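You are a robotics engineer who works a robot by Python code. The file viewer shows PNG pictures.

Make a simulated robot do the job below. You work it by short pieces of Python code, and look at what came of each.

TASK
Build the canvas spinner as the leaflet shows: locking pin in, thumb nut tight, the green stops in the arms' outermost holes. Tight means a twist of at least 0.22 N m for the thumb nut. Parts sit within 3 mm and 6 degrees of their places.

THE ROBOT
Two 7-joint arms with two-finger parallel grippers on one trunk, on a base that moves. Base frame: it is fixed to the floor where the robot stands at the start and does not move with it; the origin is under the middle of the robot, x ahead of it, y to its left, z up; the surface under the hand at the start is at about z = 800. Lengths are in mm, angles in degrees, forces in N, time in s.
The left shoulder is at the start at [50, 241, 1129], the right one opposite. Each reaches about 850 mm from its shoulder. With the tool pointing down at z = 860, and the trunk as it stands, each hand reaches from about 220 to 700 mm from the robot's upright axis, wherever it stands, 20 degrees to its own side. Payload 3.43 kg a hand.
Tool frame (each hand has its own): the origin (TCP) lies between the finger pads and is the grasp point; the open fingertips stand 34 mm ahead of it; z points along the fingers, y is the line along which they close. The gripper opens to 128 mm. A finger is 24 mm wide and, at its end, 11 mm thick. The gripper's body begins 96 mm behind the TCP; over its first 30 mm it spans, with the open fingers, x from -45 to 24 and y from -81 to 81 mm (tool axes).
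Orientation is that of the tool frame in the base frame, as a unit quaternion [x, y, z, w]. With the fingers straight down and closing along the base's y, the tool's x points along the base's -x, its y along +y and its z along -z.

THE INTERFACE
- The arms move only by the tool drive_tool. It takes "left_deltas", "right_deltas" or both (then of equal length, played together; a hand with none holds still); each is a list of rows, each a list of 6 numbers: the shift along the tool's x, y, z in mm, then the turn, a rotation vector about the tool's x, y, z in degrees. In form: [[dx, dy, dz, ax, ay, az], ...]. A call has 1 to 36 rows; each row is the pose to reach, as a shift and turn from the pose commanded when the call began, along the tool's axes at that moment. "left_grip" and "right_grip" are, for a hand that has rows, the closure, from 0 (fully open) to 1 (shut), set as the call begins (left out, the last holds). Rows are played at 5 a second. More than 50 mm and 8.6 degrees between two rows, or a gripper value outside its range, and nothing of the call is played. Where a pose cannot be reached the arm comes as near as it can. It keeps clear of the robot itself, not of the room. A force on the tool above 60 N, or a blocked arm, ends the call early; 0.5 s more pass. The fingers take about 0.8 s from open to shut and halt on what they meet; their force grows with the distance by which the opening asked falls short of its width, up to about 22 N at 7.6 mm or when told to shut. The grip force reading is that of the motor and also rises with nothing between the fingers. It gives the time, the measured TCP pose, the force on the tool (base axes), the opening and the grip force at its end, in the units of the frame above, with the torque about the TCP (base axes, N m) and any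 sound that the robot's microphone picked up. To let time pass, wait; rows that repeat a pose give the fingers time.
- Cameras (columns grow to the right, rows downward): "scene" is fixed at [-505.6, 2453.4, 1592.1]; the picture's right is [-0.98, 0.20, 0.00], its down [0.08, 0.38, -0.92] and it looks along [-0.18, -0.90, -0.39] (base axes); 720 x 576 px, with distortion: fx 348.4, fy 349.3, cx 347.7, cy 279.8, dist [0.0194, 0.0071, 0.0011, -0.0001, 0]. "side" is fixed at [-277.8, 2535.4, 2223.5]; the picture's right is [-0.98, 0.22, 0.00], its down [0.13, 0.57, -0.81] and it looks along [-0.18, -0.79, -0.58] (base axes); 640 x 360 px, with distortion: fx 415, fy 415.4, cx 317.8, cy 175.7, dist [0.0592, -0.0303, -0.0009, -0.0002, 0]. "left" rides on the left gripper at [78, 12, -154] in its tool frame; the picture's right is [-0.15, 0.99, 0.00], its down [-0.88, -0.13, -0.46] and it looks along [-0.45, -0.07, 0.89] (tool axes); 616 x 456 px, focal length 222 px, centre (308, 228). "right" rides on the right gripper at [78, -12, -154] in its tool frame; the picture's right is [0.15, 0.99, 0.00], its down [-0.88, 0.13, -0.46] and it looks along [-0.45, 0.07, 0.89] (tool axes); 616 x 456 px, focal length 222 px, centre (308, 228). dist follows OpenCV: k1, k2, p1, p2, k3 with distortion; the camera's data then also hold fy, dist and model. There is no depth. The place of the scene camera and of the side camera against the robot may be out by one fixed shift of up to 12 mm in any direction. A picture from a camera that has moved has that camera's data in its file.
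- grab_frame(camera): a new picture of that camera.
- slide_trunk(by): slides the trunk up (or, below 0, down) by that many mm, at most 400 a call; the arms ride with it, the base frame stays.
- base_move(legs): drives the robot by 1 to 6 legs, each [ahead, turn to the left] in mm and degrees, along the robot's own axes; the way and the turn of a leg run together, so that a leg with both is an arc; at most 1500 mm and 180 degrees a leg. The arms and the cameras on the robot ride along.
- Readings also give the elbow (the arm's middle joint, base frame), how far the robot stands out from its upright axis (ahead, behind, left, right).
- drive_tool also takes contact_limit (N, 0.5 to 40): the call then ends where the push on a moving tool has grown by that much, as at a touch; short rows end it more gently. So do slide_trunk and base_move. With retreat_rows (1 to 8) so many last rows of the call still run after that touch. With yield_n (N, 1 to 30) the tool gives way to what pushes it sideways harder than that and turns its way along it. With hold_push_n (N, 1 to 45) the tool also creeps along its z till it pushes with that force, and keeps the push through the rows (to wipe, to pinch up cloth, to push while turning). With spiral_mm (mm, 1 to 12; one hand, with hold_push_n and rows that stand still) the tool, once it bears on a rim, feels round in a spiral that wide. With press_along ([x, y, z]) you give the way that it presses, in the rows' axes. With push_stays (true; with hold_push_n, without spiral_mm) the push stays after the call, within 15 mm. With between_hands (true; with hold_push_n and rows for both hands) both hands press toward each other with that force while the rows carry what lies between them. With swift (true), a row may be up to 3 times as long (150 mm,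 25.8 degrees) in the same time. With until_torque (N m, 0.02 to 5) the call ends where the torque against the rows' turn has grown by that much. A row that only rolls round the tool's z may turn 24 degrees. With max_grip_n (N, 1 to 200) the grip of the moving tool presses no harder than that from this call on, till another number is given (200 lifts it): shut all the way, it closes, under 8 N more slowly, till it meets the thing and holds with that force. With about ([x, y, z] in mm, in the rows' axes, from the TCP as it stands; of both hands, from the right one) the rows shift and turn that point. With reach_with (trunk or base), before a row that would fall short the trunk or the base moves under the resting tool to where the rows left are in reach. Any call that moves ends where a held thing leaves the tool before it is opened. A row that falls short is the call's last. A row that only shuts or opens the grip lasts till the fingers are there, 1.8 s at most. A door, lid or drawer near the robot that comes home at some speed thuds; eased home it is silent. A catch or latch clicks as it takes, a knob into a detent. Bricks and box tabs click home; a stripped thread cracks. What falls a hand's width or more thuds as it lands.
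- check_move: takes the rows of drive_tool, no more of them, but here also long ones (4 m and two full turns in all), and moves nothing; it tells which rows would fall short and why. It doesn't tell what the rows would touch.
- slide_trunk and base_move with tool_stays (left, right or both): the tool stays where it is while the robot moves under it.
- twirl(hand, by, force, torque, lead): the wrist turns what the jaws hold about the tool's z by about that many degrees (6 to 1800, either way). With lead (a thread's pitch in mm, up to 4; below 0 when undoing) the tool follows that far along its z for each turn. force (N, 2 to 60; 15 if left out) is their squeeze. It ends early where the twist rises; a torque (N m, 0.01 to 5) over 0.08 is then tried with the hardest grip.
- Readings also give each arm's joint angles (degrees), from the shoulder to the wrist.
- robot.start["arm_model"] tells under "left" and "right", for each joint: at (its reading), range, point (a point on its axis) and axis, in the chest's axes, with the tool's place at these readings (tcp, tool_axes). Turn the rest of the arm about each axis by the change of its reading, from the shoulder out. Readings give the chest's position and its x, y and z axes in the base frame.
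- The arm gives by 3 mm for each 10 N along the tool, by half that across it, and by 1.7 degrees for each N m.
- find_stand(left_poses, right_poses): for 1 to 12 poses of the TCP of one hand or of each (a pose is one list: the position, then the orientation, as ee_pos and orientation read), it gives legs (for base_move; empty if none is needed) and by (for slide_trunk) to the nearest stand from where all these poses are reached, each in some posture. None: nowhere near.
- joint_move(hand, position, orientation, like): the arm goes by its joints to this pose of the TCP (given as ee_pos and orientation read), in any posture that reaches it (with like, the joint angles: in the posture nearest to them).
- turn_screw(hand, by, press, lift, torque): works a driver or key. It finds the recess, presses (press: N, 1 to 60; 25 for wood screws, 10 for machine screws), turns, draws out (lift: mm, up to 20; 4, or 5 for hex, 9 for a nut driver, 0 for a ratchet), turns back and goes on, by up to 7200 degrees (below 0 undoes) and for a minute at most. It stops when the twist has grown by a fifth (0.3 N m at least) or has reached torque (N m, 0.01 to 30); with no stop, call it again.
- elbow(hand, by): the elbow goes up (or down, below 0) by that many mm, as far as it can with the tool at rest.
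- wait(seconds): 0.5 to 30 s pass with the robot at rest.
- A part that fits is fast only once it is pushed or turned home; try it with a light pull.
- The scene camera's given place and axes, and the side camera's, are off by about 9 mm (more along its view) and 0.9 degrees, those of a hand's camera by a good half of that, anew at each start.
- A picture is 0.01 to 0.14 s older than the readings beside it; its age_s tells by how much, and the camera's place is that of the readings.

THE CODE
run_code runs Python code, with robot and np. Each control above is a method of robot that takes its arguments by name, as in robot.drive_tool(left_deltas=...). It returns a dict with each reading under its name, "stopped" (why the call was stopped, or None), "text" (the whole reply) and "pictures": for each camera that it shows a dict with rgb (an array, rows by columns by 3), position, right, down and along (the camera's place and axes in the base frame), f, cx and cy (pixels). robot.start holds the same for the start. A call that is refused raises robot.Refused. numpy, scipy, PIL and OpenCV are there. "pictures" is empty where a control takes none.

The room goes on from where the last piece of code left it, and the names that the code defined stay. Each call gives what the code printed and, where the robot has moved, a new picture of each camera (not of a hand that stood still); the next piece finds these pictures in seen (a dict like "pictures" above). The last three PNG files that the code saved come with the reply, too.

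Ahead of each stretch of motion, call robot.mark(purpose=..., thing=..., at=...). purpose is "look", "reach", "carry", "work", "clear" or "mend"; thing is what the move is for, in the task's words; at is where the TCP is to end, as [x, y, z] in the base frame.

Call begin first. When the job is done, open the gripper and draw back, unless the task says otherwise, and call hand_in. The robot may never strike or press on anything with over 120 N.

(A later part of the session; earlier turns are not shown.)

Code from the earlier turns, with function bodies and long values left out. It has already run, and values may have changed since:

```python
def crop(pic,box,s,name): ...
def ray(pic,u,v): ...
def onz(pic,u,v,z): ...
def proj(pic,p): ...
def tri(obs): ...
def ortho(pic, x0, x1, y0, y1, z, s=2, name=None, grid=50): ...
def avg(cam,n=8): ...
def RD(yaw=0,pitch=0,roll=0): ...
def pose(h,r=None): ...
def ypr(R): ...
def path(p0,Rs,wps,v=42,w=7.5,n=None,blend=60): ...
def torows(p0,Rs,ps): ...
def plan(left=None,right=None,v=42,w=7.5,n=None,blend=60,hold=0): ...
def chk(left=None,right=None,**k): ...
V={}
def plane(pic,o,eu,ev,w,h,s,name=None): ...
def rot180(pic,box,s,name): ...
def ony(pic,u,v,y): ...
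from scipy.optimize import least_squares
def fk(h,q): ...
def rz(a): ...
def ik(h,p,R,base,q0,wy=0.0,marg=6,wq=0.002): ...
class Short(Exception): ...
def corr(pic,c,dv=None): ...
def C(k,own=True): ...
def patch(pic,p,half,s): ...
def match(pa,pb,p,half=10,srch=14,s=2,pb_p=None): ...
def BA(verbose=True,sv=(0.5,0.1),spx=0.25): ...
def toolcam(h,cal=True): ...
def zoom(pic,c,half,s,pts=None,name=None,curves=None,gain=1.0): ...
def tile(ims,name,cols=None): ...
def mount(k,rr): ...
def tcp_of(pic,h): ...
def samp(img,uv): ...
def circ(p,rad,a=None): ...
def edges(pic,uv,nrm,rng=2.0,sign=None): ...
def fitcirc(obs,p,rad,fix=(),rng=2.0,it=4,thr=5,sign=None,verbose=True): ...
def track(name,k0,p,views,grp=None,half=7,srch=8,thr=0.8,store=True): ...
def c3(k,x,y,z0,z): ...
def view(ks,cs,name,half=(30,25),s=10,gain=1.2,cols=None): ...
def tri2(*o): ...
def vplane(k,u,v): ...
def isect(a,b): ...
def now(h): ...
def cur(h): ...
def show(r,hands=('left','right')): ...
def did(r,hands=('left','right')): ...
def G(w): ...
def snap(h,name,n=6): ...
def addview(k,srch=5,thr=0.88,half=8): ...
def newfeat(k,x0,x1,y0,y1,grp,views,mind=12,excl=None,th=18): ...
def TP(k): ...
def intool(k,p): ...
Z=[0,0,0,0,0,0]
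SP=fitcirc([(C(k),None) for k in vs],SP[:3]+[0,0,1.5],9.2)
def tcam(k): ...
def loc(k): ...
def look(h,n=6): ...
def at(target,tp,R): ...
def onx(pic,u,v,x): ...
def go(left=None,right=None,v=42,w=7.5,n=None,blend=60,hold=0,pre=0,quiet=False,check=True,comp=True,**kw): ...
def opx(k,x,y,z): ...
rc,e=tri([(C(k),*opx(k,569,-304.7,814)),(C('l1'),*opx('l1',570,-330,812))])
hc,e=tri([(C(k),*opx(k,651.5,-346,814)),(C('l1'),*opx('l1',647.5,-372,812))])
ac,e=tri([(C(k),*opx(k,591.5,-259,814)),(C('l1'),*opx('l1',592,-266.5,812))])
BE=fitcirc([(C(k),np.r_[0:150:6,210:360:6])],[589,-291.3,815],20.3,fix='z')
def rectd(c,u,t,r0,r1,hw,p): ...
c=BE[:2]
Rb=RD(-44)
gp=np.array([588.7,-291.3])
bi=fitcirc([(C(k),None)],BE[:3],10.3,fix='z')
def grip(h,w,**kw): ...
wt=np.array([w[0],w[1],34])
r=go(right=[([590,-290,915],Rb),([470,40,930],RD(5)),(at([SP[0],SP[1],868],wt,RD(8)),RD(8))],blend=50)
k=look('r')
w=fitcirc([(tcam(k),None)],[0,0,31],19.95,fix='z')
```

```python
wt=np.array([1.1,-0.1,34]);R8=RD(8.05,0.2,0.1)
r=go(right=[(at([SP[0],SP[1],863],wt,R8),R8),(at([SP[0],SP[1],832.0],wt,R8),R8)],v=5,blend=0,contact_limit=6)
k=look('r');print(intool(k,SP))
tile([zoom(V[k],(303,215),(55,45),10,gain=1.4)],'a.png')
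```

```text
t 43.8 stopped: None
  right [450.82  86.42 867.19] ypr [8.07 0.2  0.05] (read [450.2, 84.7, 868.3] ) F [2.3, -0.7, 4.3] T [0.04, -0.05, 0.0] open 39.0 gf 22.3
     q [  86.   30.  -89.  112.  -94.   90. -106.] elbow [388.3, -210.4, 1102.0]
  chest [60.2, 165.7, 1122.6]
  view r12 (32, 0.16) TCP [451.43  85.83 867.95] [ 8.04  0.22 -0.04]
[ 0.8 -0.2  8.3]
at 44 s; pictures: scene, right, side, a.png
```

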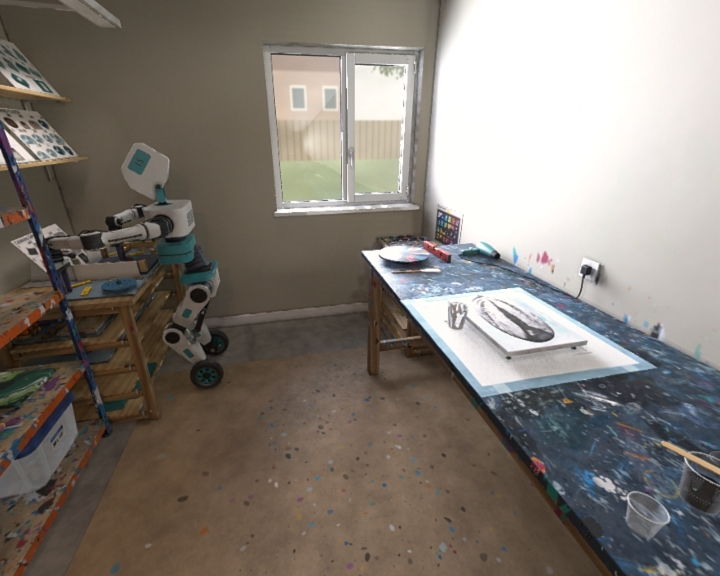

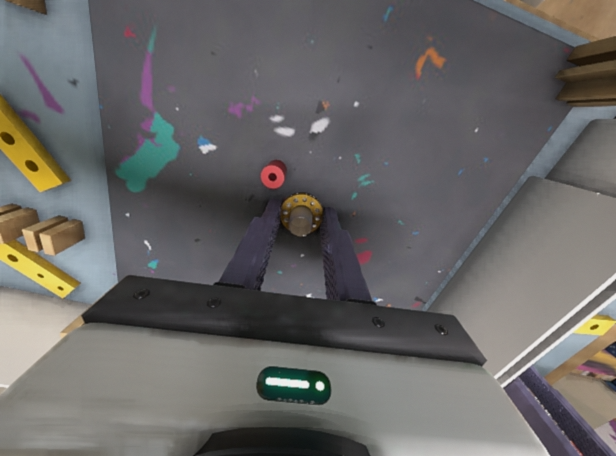

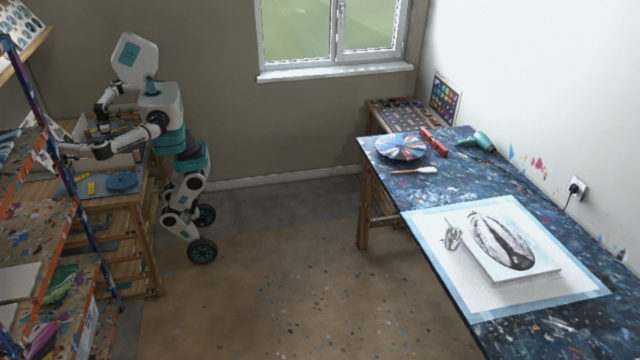

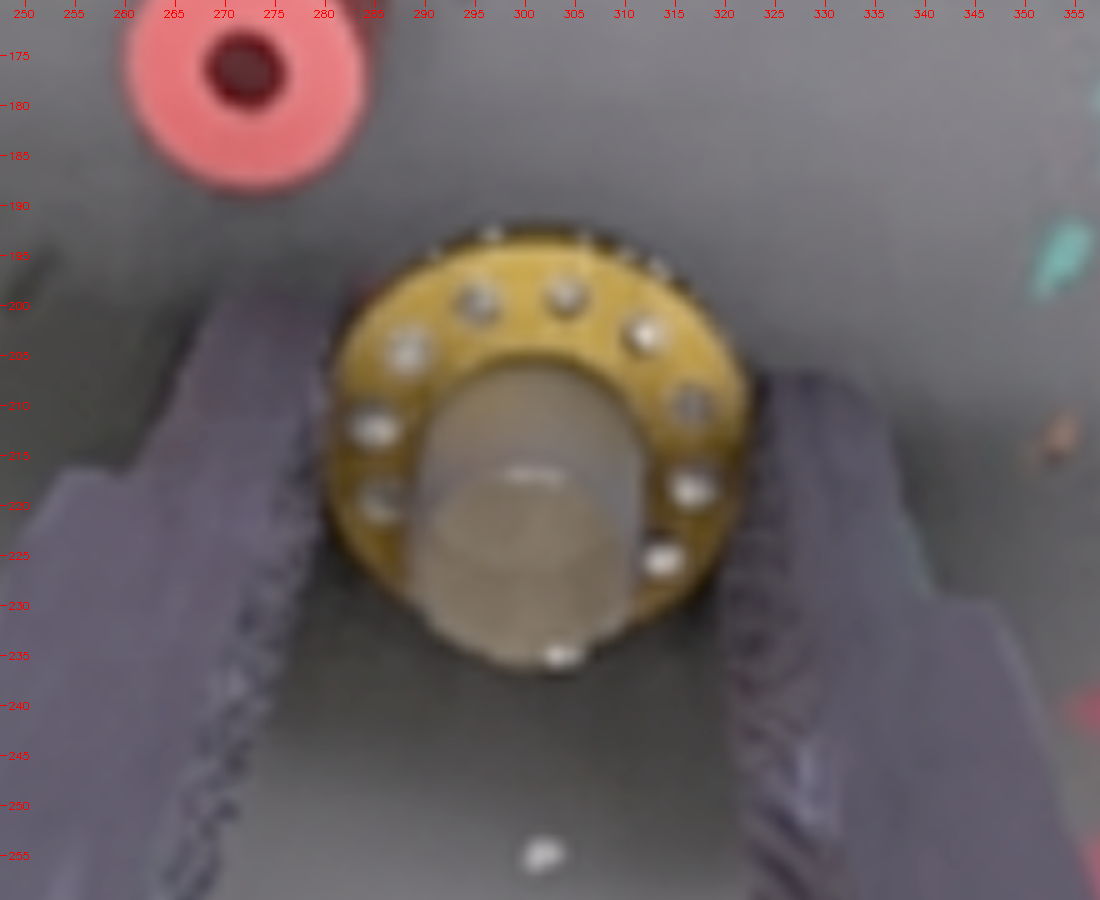

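```python
pin,e=tri2(('l1',51,150),('l3',22.5,293),('r1',80,281));print(pin,e)
wl=fitcirc([(tcam('l8'),None)],[0,0,31.5],10.4,fix='z')
wtl=np.array([wl[0],wl[1],34])
robot.mark(purpose='carry',thing='second bearing washer',at=[451,85.5,871])
r=go(right=[([451,85,930],RD(5)),([530,-200,970],RD(-55)),([pin[0],pin[1]+2,945],RD(-88))],
     left=[([598,455,930],RD(0)),([570,380,985],RD(0)),([490,200,985],RD(0)),([455,95,940],RD(0)),(at([SP[0],SP[1],869],wtl,RD(0)),RD(0))],pre=1,right_grip=G(46),blend=50)
kl=look('l');kr=look('r');print(intool(kl,SP))
w=fitcirc([(tcam(kl),None)],[0,0,31.5],19.95,fix='z');wi=fitcirc([(tcam(kl),None)],[0,0,31.5],10.3,fix='z')
tile([zoom(V[kl],(303,210),(55,45),7,gain=1.2),zoom(V[kr],(303,200),(55,45),7,gain=1.2)],'a.png')
```

```text
[ 598.6 -349.3  868.4] [0.6, 0.4, 1.0]
circle [ 0.38 -0.04 31.5  10.33] n 60 med 0.1
t 48.6 stopped: None
  left [450.66  84.83 901.07] ypr [-0.19 -0.19 -0.08] (read [448.4, 84.7, 901.3] ) F [0.3, 0.2, 0.1] T [0.03, -0.01, -0.03] open 38.9 gf 22.2
     q [ 97.  -1. -95.  87.  98. -85.  87.] elbow [413.7, 383.6, 1159.7]
  right [ 599.2  -348.55  941.73] ypr [-87.87  -0.15  -0.36] (read [599.2, -348.4, 941.8] ) F [0.2, 0.1, 0.1] T [0.02, 0.02, -0.04] open 46.0 gf 0.0
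     q [ 94.  55. -84.  53. -93.  98. -94.] elbow [302.7, -316.4, 1133.4]
  chest [60.3, 165.6, 1123.0]
  view l9 (34, 0.12) TCP [449.59  85.24 901.71] [-0.22 -0.19 -0.08]
  view r13 (1, 0.02) TCP [ 599.41 -348.53  941.71] [-87.88  -0.15  -0.32]
[-1.2  0.4 42. ]
circle [ 0.35 -0.15 31.5  20.02] n 60 med 0.11
circle [ 0.    0.38 31.5   9.63] n 57 med 0.2
at 49 s; pictures: scene, right, left, side, a.png
```

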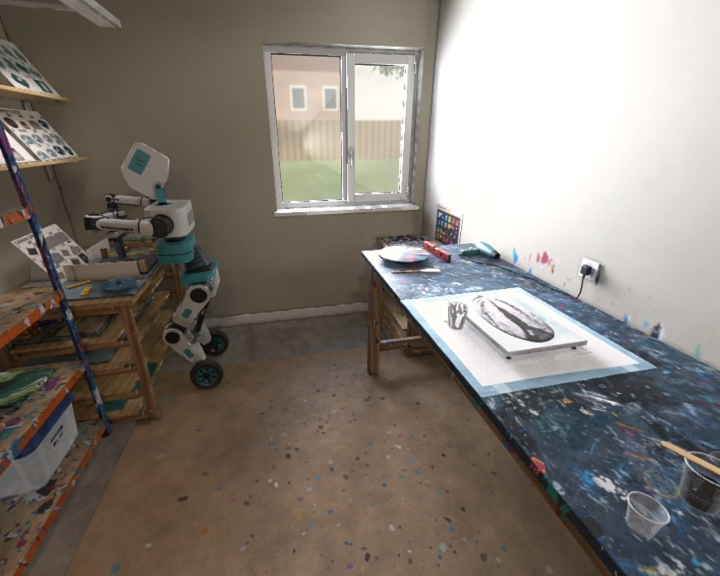

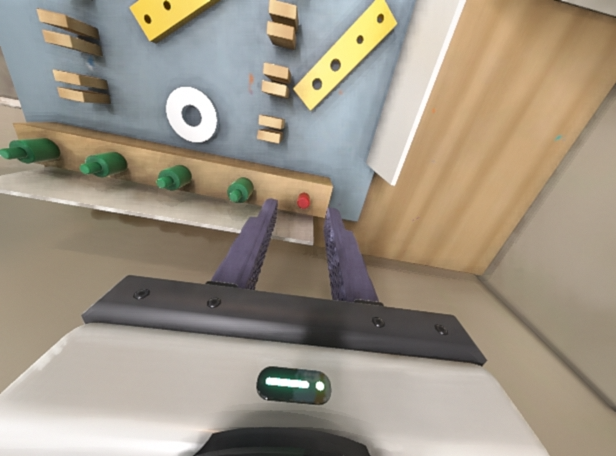

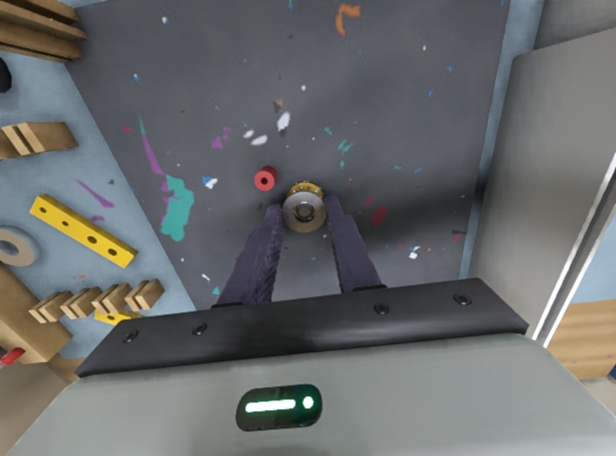

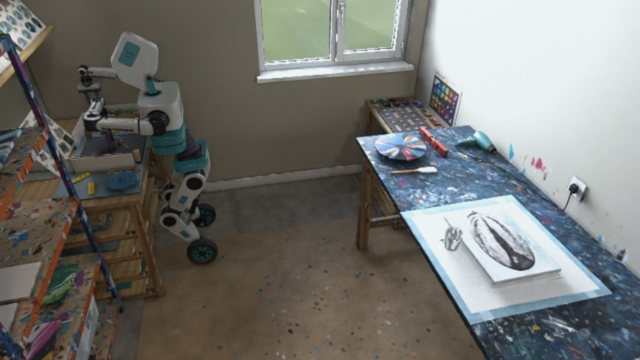

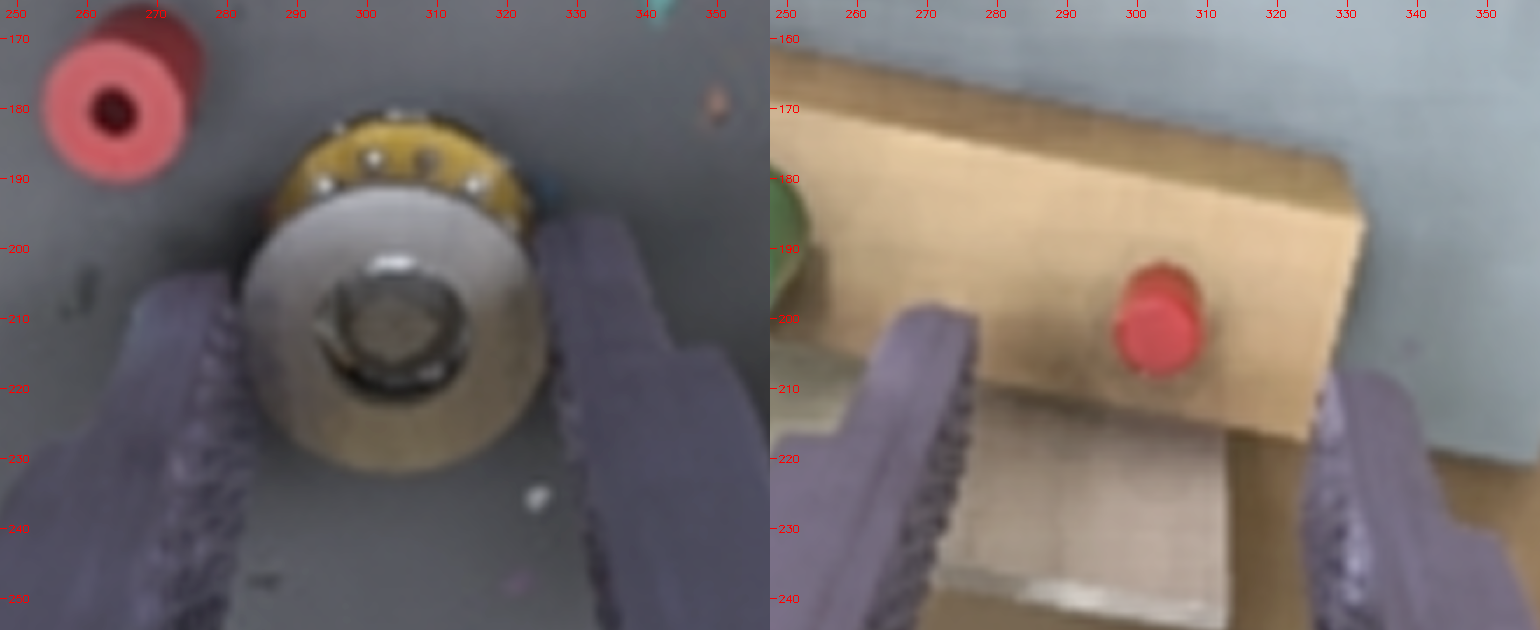

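```python
wtl=np.array([0.35,-0.1,34]);Rl=RD(-0.2,-0.1,0)
r=go(left=[(at([SP[0],SP[1],864.5],wtl,Rl),Rl),(at([SP[0],SP[1],836.5],wtl,Rl),Rl)],v=5,blend=0,contact_limit=6)
k=look('l');print(intool(k,SP))
tile([zoom(V[k],(303,215),(55,45),10,gain=1.4)],'a.png')
```

```text
t 50.6 stopped: None
  left [450.65  86.83 873.75] ypr [-0.14 -0.12 -0.03] (read [450.6, 84.9, 873.7] ) F [-0.1, 0.0, 5.4] T [0.02, 0.02, 0.03] open 38.9 gf 21.9
     q [ 95.  -1. -98.  87.  96. -82.  87.] elbow [414.8, 382.3, 1147.3]
  chest [59.6, 165.3, 1124.0]
  view l10 (32, 0.13) TCP [451.31  85.94 873.91] [-0.21 -0.07 -0.09]
[ 0.6 -0.4 14.2]
at 51 s; pictures: scene, left, side, a.png
```

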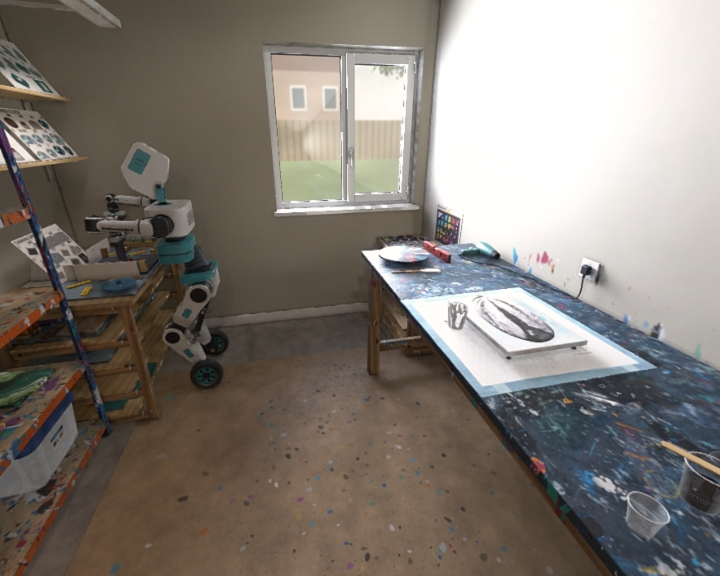

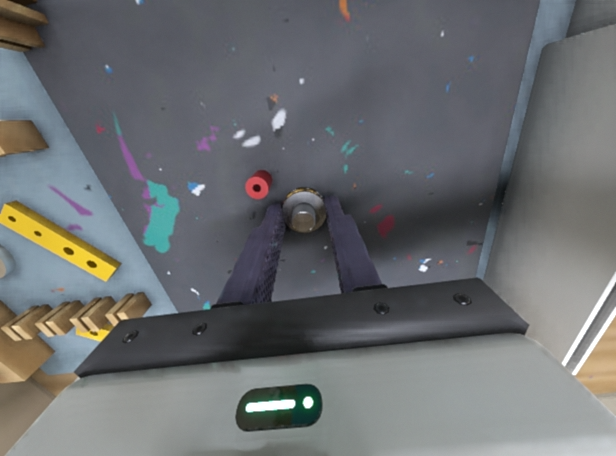

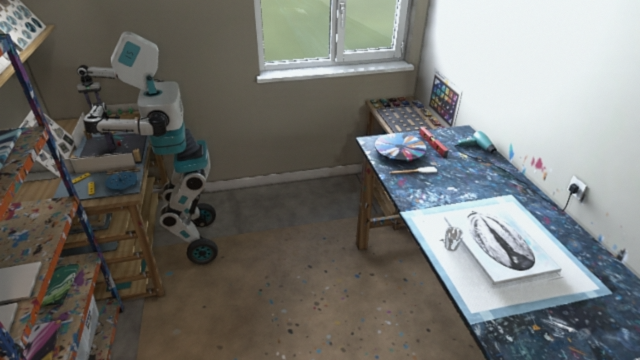

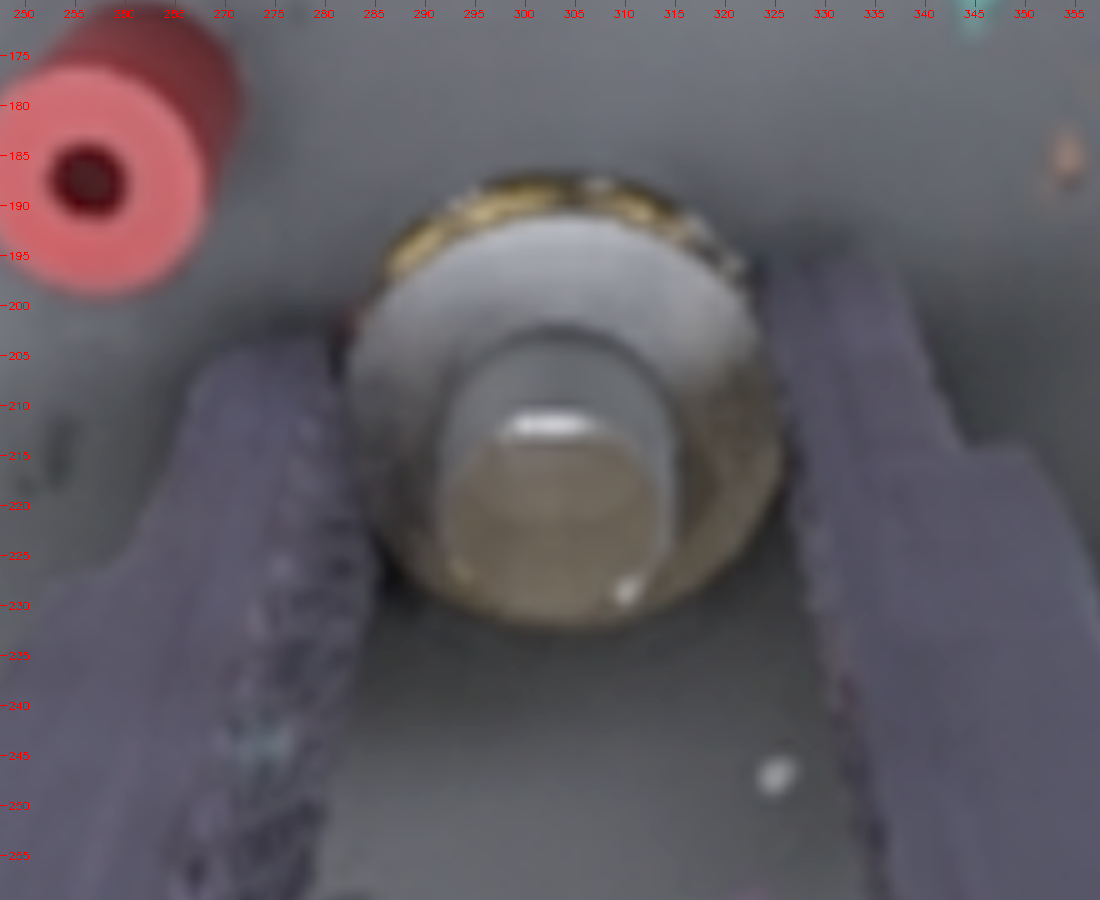

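```python
tile([zoom(V['l3'],(472,70),(75,70),5),zoom(V['l4'],(340,55),(75,60),5),zoom(V['r1'],(542,217),(60,50),6),zoom(V['l0'],(494,152),(50,50),7)],'a.png',2)
def blob(k,u,v,rad=4,dark=True):
    im=V[k]['rgb'].astype(float).mean(2);
    for it in range(3):
        u0,v0=int(round(u)),int(round(v));w=im[v0-rad:v0+rad+1,u0-rad:u0+rad+1]
        bg=np.median(np.r_[w[0],w[-1],w[:,0],w[:,-1]]);d=(bg-w) if dark else (w-bg)
        d=np.maximum(d-0.3*d.max(),0);yy,xx=np.mgrid[-rad:rad+1,-rad:rad+1]
        u,v=u0+(d*xx).sum()/d.sum(),v0+(d*yy).sum()/d.sum()
    return u,v
H=[]
for o in([('l3',452,108),('l4',328,80)],[('l3',436,62),('l4',300,29)],[('l3',500,74),('l4',372,45)]):
    ob=[(k,*blob(k,u,v)) for k,u,v in o];p,e=tri2(*ob);H.append(p);print(p,e)
```

```text
[394.2 444.8 839.6] [0.0, 0.0]
[336.  416.5 838.9] [0.0, 0.0]
[365.8 503.2 839.6] [0.1, 0.1]
at 51 s; pictures: a.png
```

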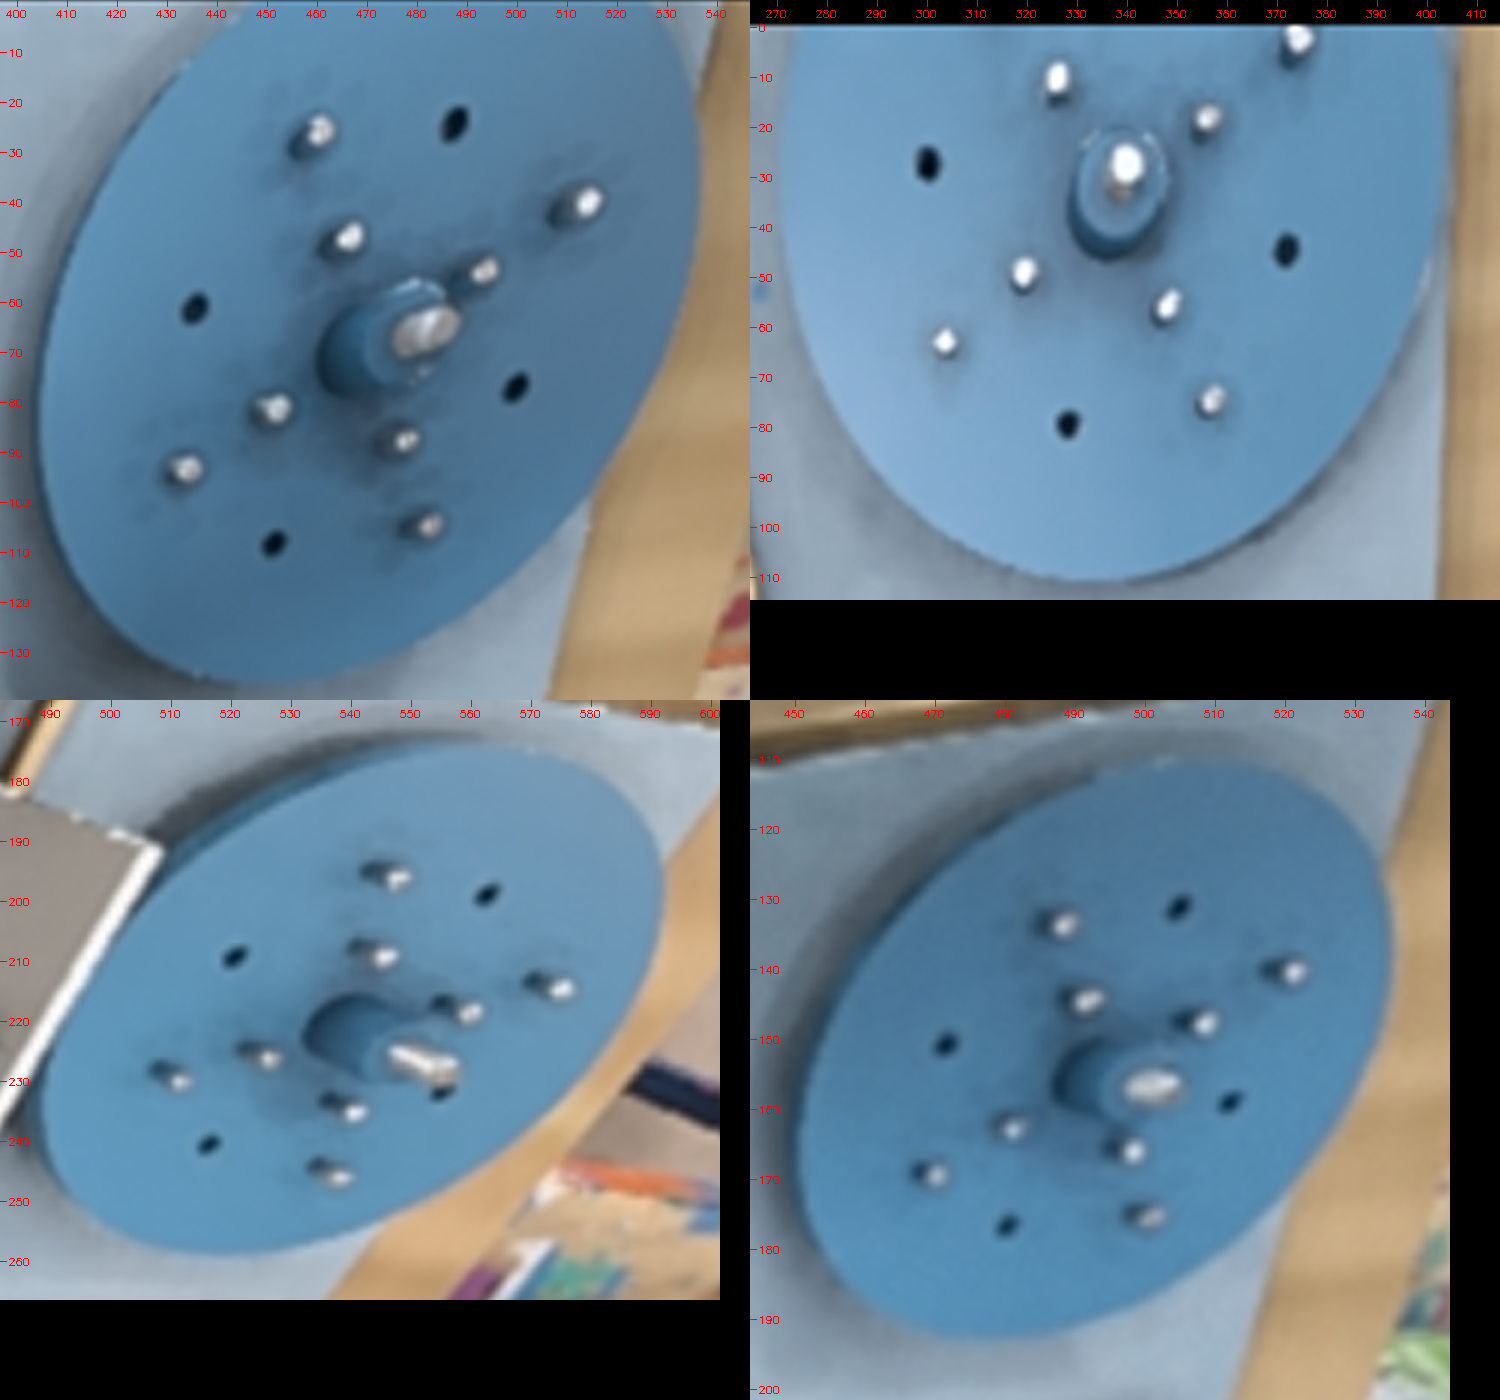

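```python
DC=(H[1]+H[2])/2;print('centre',DC,'angles',[np.degrees(np.arctan2(*(h-DC)[1::-1])).round(2) for h in H],[np.linalg.norm((h-DC)[:2]).round(2) for h in H])
print('stud top',tri2(('l3',485,64.5),('l4',340,27),('r1',555.5,228.5),('l0',503,156.6)))
for o in([('l3',434.3,93.3),('l4',303.7,63),('r1',511.5,230)],[('l3',452,81.2),('l4',319.4,48.8),('r1',526.3,226.2)],[('l3',482.5,104.5),('l4',357.2,74.5),('r1',538.3,246)],[('l3',478,87.6),('l4',348.2,55.5),('r1',540.7,235.2)]):
    p,e=tri2(*o);print(p,e,np.linalg.norm((p-DC)[:2]).round(1),np.degrees(np.arctan2(*(p-DC)[1::-1])).round(1))
ks=['l3','l4','r1','l0']
ims=[]
for k in ks:
    pk=C(k);ims.append(zoom(pk,proj(pk,DC+[0,0,12])[0],(30,25),12,curves=[proj(pk,circ(DC+[0,0,dz],rr)) for dz,rr in((0,10.5),(17,10.5),(17,4),(30,4))]))
tile(ims,'a.png',2)
D=fitcirc([(C('l4'),np.arange(-100,100,6)),(C('r1'),np.arange(-30,130,6)),(C('l3'),np.arange(-30,100,6))],DC,80,rng=3)
```

```text
centre [350.9 459.9 839.2] angles [np.float64(-19.17), np.float64(-108.97), np.float64(71.03)] [np.float64(45.84), np.float64(45.84), np.float64(45.84)]
stud top (array([350.1, 460.5, 868.1]), [0.8, 0.2, 0.8, 1.2])
[372.6 415.2 846.4] [0.4, 0.3, 0.2] 49.6 -64.1
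[361.6 436.8 846.1] [0.2, 0.1, 0.2] 25.4 -65.1
[395.1 482.2 846.5] [0.3, 0.1, 0.2] 49.5 26.8
[373.7 471.8 846.9] [0.2, 0.1, 0.2] 25.7 27.7
circle [350.55 460.2  837.93  82.31] n 83 med 0.11
at 51 s; pictures: a.png
```

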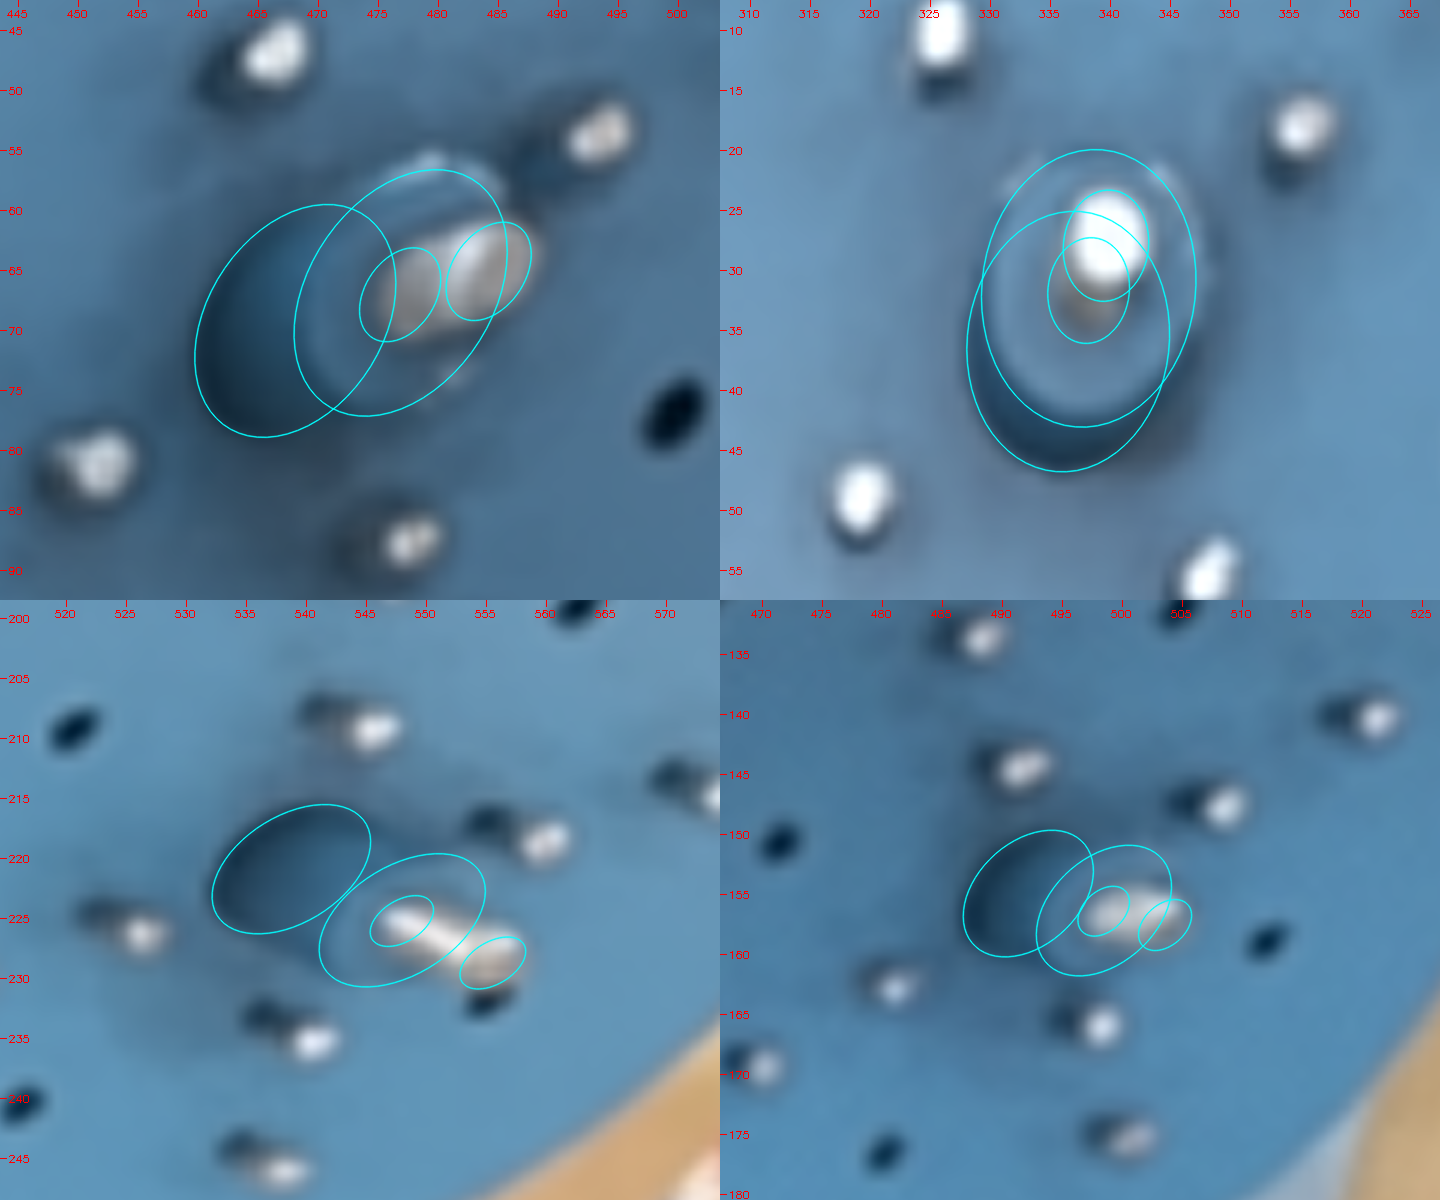

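```python
PN=fitcirc([(C('r13'),None),(C('l1'),None),(C('r1'),None)],pin,7,rng=2)
PN=fitcirc([(C('r13'),None)],PN[:3],7,fix='z')
print('right wall top',onz(C('r13'),290,238,909),onz(C('r13'),312,241,909))
robot.mark(purpose='reach',thing='blue disc',at=[350.7,460,877])
r=go(left=[([451,86,935],RD(0)),([420,220,985],RD(-7)),([365,410,985],RD(-17)),([350.7,460.1,922],RD(-19))],
     right=[([PN[0],PN[1],912],RD(-90))],pre=1,left_grip=G(46),right_grip=G(26),blend=50)
kl=look('l');kr=look('r')
tile([zoom(V[kl],(303,190),(100,90),4,gain=1.2),zoom(V[kr],(303,200),(55,45),7,gain=1.2)],'a.png')
```

```text
circle [ 600.02 -348.7   869.93    6.8 ] n 179 med 0.21
circle [ 599.9  -347.56  869.93    7.67] n 51 med 0.39
right wall top [ 592.8 -375.3  909. ] [ 615.1 -374.3  909. ]
t 55.0 stopped: None
  left [350.2  460.49 922.62] ypr [-19.07   0.09   0.02] (read [349.8, 461.4, 922.8] ) F [-0.3, -0.1, -0.3] T [0.04, 0.04, 0.01] open 46.1 gf 0.1
     q [ 96.  80. -88. 139.  97. -95.  41.] elbow [182.4, 710.0, 1129.9]
  right [ 601.41 -347.82  913.02] ypr [-90.29  -0.13  -0.04] (read [600.6, -347.6, 913.4] ) F [-0.7, -0.1, 0.5] T [0.02, -0.03, -0.01] open 26.0 gf 0.0
     q [ 90.  56. -85.  54. -93.  95. -91.] elbow [298.8, -322.3, 1126.9]
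  chest [60.4, 165.8, 1122.6]
  view l11 (2, 0.11) TCP [350.21 461.05 922.73] [-18.99   0.07   0.05]
  view r14 (1, 0.06) TCP [ 600.86 -347.21  912.98] [-90.31  -0.23  -0.13]
at 55 s; pictures: scene, right, left, side, a.png
```

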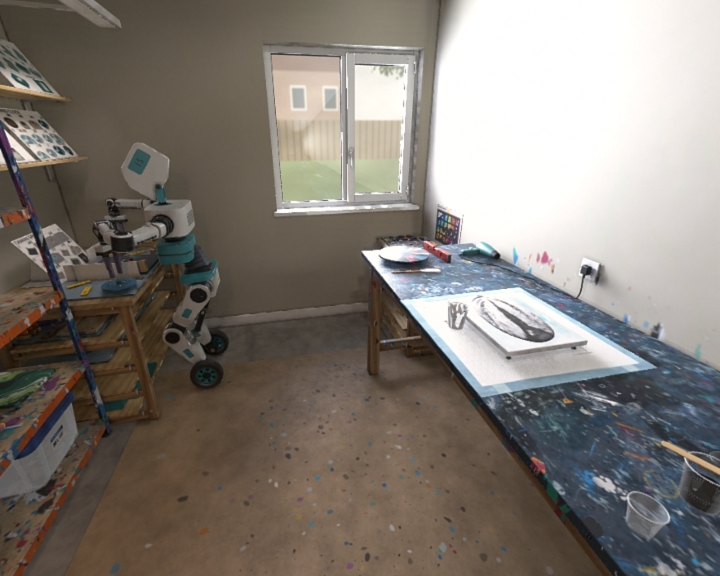

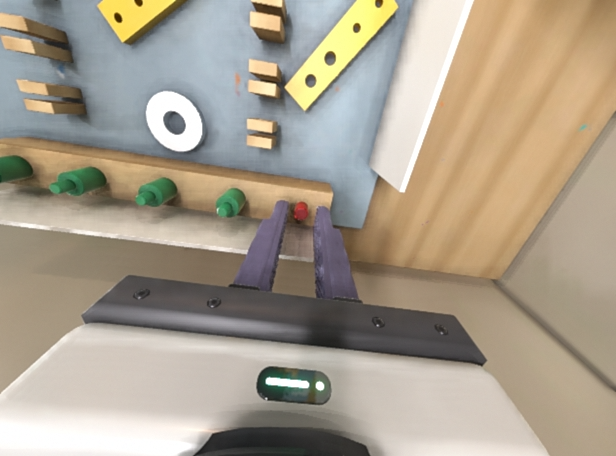

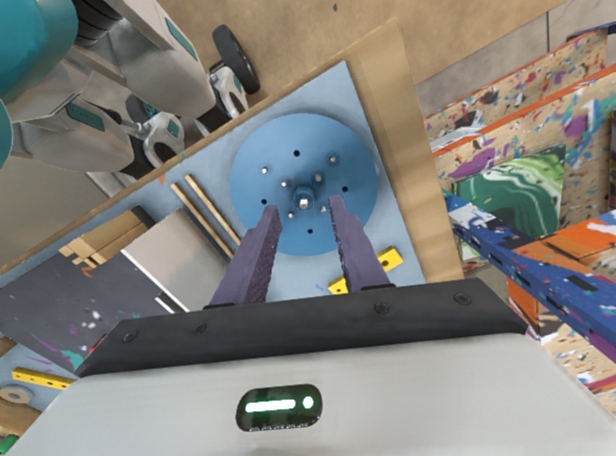

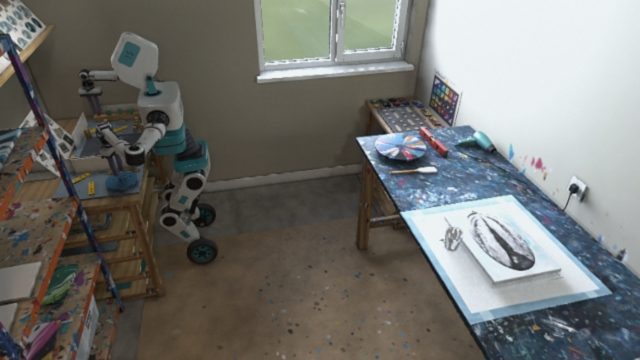

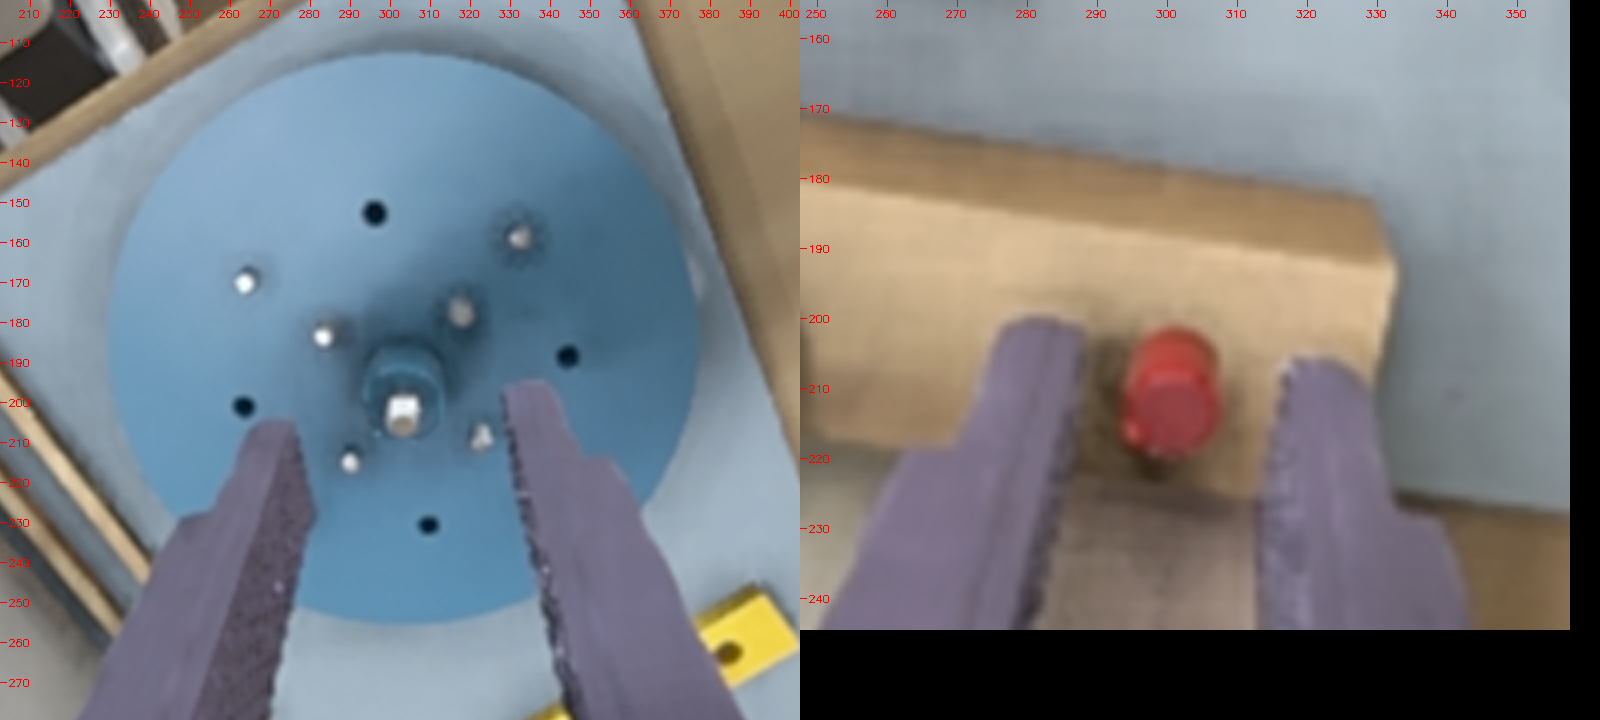

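```python
def blobp(pic,u,v,rad=5,dark=True):
    im=pic['rgb'].astype(float).mean(2)
    for it in range(3):
        u0,v0=int(round(u)),int(round(v));w=im[v0-rad:v0+rad+1,u0-rad:u0+rad+1]
        bg=np.median(np.r_[w[0],w[-1],w[:,0],w[:,-1]]);d=(bg-w) if dark else (w-bg)
        m=d.max();d=np.clip(d-0.35*m,0,0.3*m);yy,xx=np.mgrid[-rad:rad+1,-rad:rad+1]
        u,v=u0+(d*xx).sum()/d.sum(),v0+(d*yy).sum()/d.sum()
    return np.array([u,v])
def holes(c,ang,idx=(0,1,2,3),rr=45.9):
    return np.array([[c[0]+rr*np.cos(np.radians(ang+90*i)),c[1]+rr*np.sin(np.radians(ang+90*i)),c[2]] for i in idx])
def fitdisc(pic,c,ang,idx=(0,1,2,3),fixz=False,rad=6):
    U=np.array([blobp(pic,*u,rad) for u in proj(pic,holes(c,ang,idx))])
    def f(x): return np.r_[(proj(pic,holes(x[:3],x[3],idx))-U).ravel(),(x[2]-c[2])*(100 if fixz else 0.01)]
    s=least_squares(f,np.r_[c[:3],ang])
    with np.printoptions(precision=2): print('disc',s.x,'res',abs(s.fun[:-1]).max().round(2))
    return s.x
d=fitdisc(C(kl),DC,-19)
PN=fitcirc([(C(kr),np.arange(150,390,6))],[600.5,-348,870],6.8,fix='z',rng=2.5)
PN2=fitcirc([(C(kr),np.arange(150,390,6)),(C('r13'),np.arange(150,390,6)),(C('l1'),None),(C('r1'),None)],PN[:3],6.8)
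tile(view([kr,'r13'],[PN,PN2,np.r_[PN[:2],852,6.8]],None,(18,18),16),'a.png')
```

```text
disc [350.73 459.85 838.79 -18.9 ] res 0.14
circle [ 600.03 -349.84  870.      7.12] n 40 med 0.2
circle [ 600.12 -349.12  869.62    6.85] n 199 med 0.26
at 55 s; pictures: a.png
```

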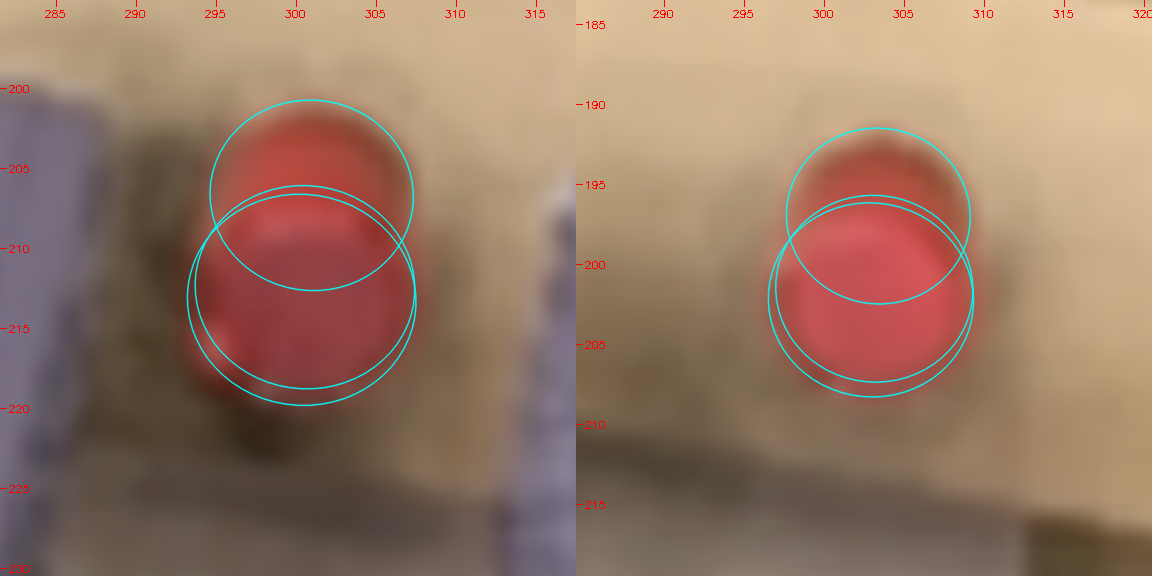

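```python
robot.mark(purpose='reach',thing='blue disc and locking pin',at=[350.7,459.9,877.5])
r=go(left=[([350.7,459.9,877.5],RD(-19))],right=[([600.1,-350.1,890.5],RD(-90))],v=15,left_grip=G(32))
kl=look('l');kr=look('r')
d=fitdisc(C(kl),d,-19,idx=(0,2));print(intool(kl,d),intool(kr,[600.1,-350.1,870]))
tile([zoom(V[kl],(303,200),(80,70),5,gain=1.2),zoom(V[kr],(303,210),(55,45),7,gain=1.2)],'a.png')
```

```text
t 56.2 stopped: None
  left [352.18 458.32 877.95] ypr [-18.98  -0.03   0.07] (read [350.7, 458.0, 877.5] ) F [-0.3, 0.0, 0.1] T [0.03, -0.01, -0.01] open 32.0 gf 0.0
     q [ 90.  79. -92. 140.  88. -89.  41.] elbow [187.6, 708.4, 1120.7]
  right [ 599.67 -349.27  889.52] ypr [-89.83   0.34  -0.21] (read [599.3, -349.9, 890.5] ) F [-0.8, -0.3, -0.3] T [0.01, 0.01, 0.01] open 26.0 gf 0.1
     q [ 88.  56. -85.  54. -93.  92. -92.] elbow [303.6, -319.9, 1117.1]
  chest [60.6, 165.9, 1122.6]
  view l12 0 TCP [352.18 458.32 877.95] [-18.98  -0.03   0.07]
  view r15 (1, 0.02) TCP [ 599.69 -349.07  889.48] [-89.84   0.31  -0.2 ]
disc [351.44 459.   839.16 -18.91] res 0.0
[ 0.9  0.4 38.8] [-0.9  0.5 19.5]
at 56 s; pictures: scene, right, left, side, a.png
```

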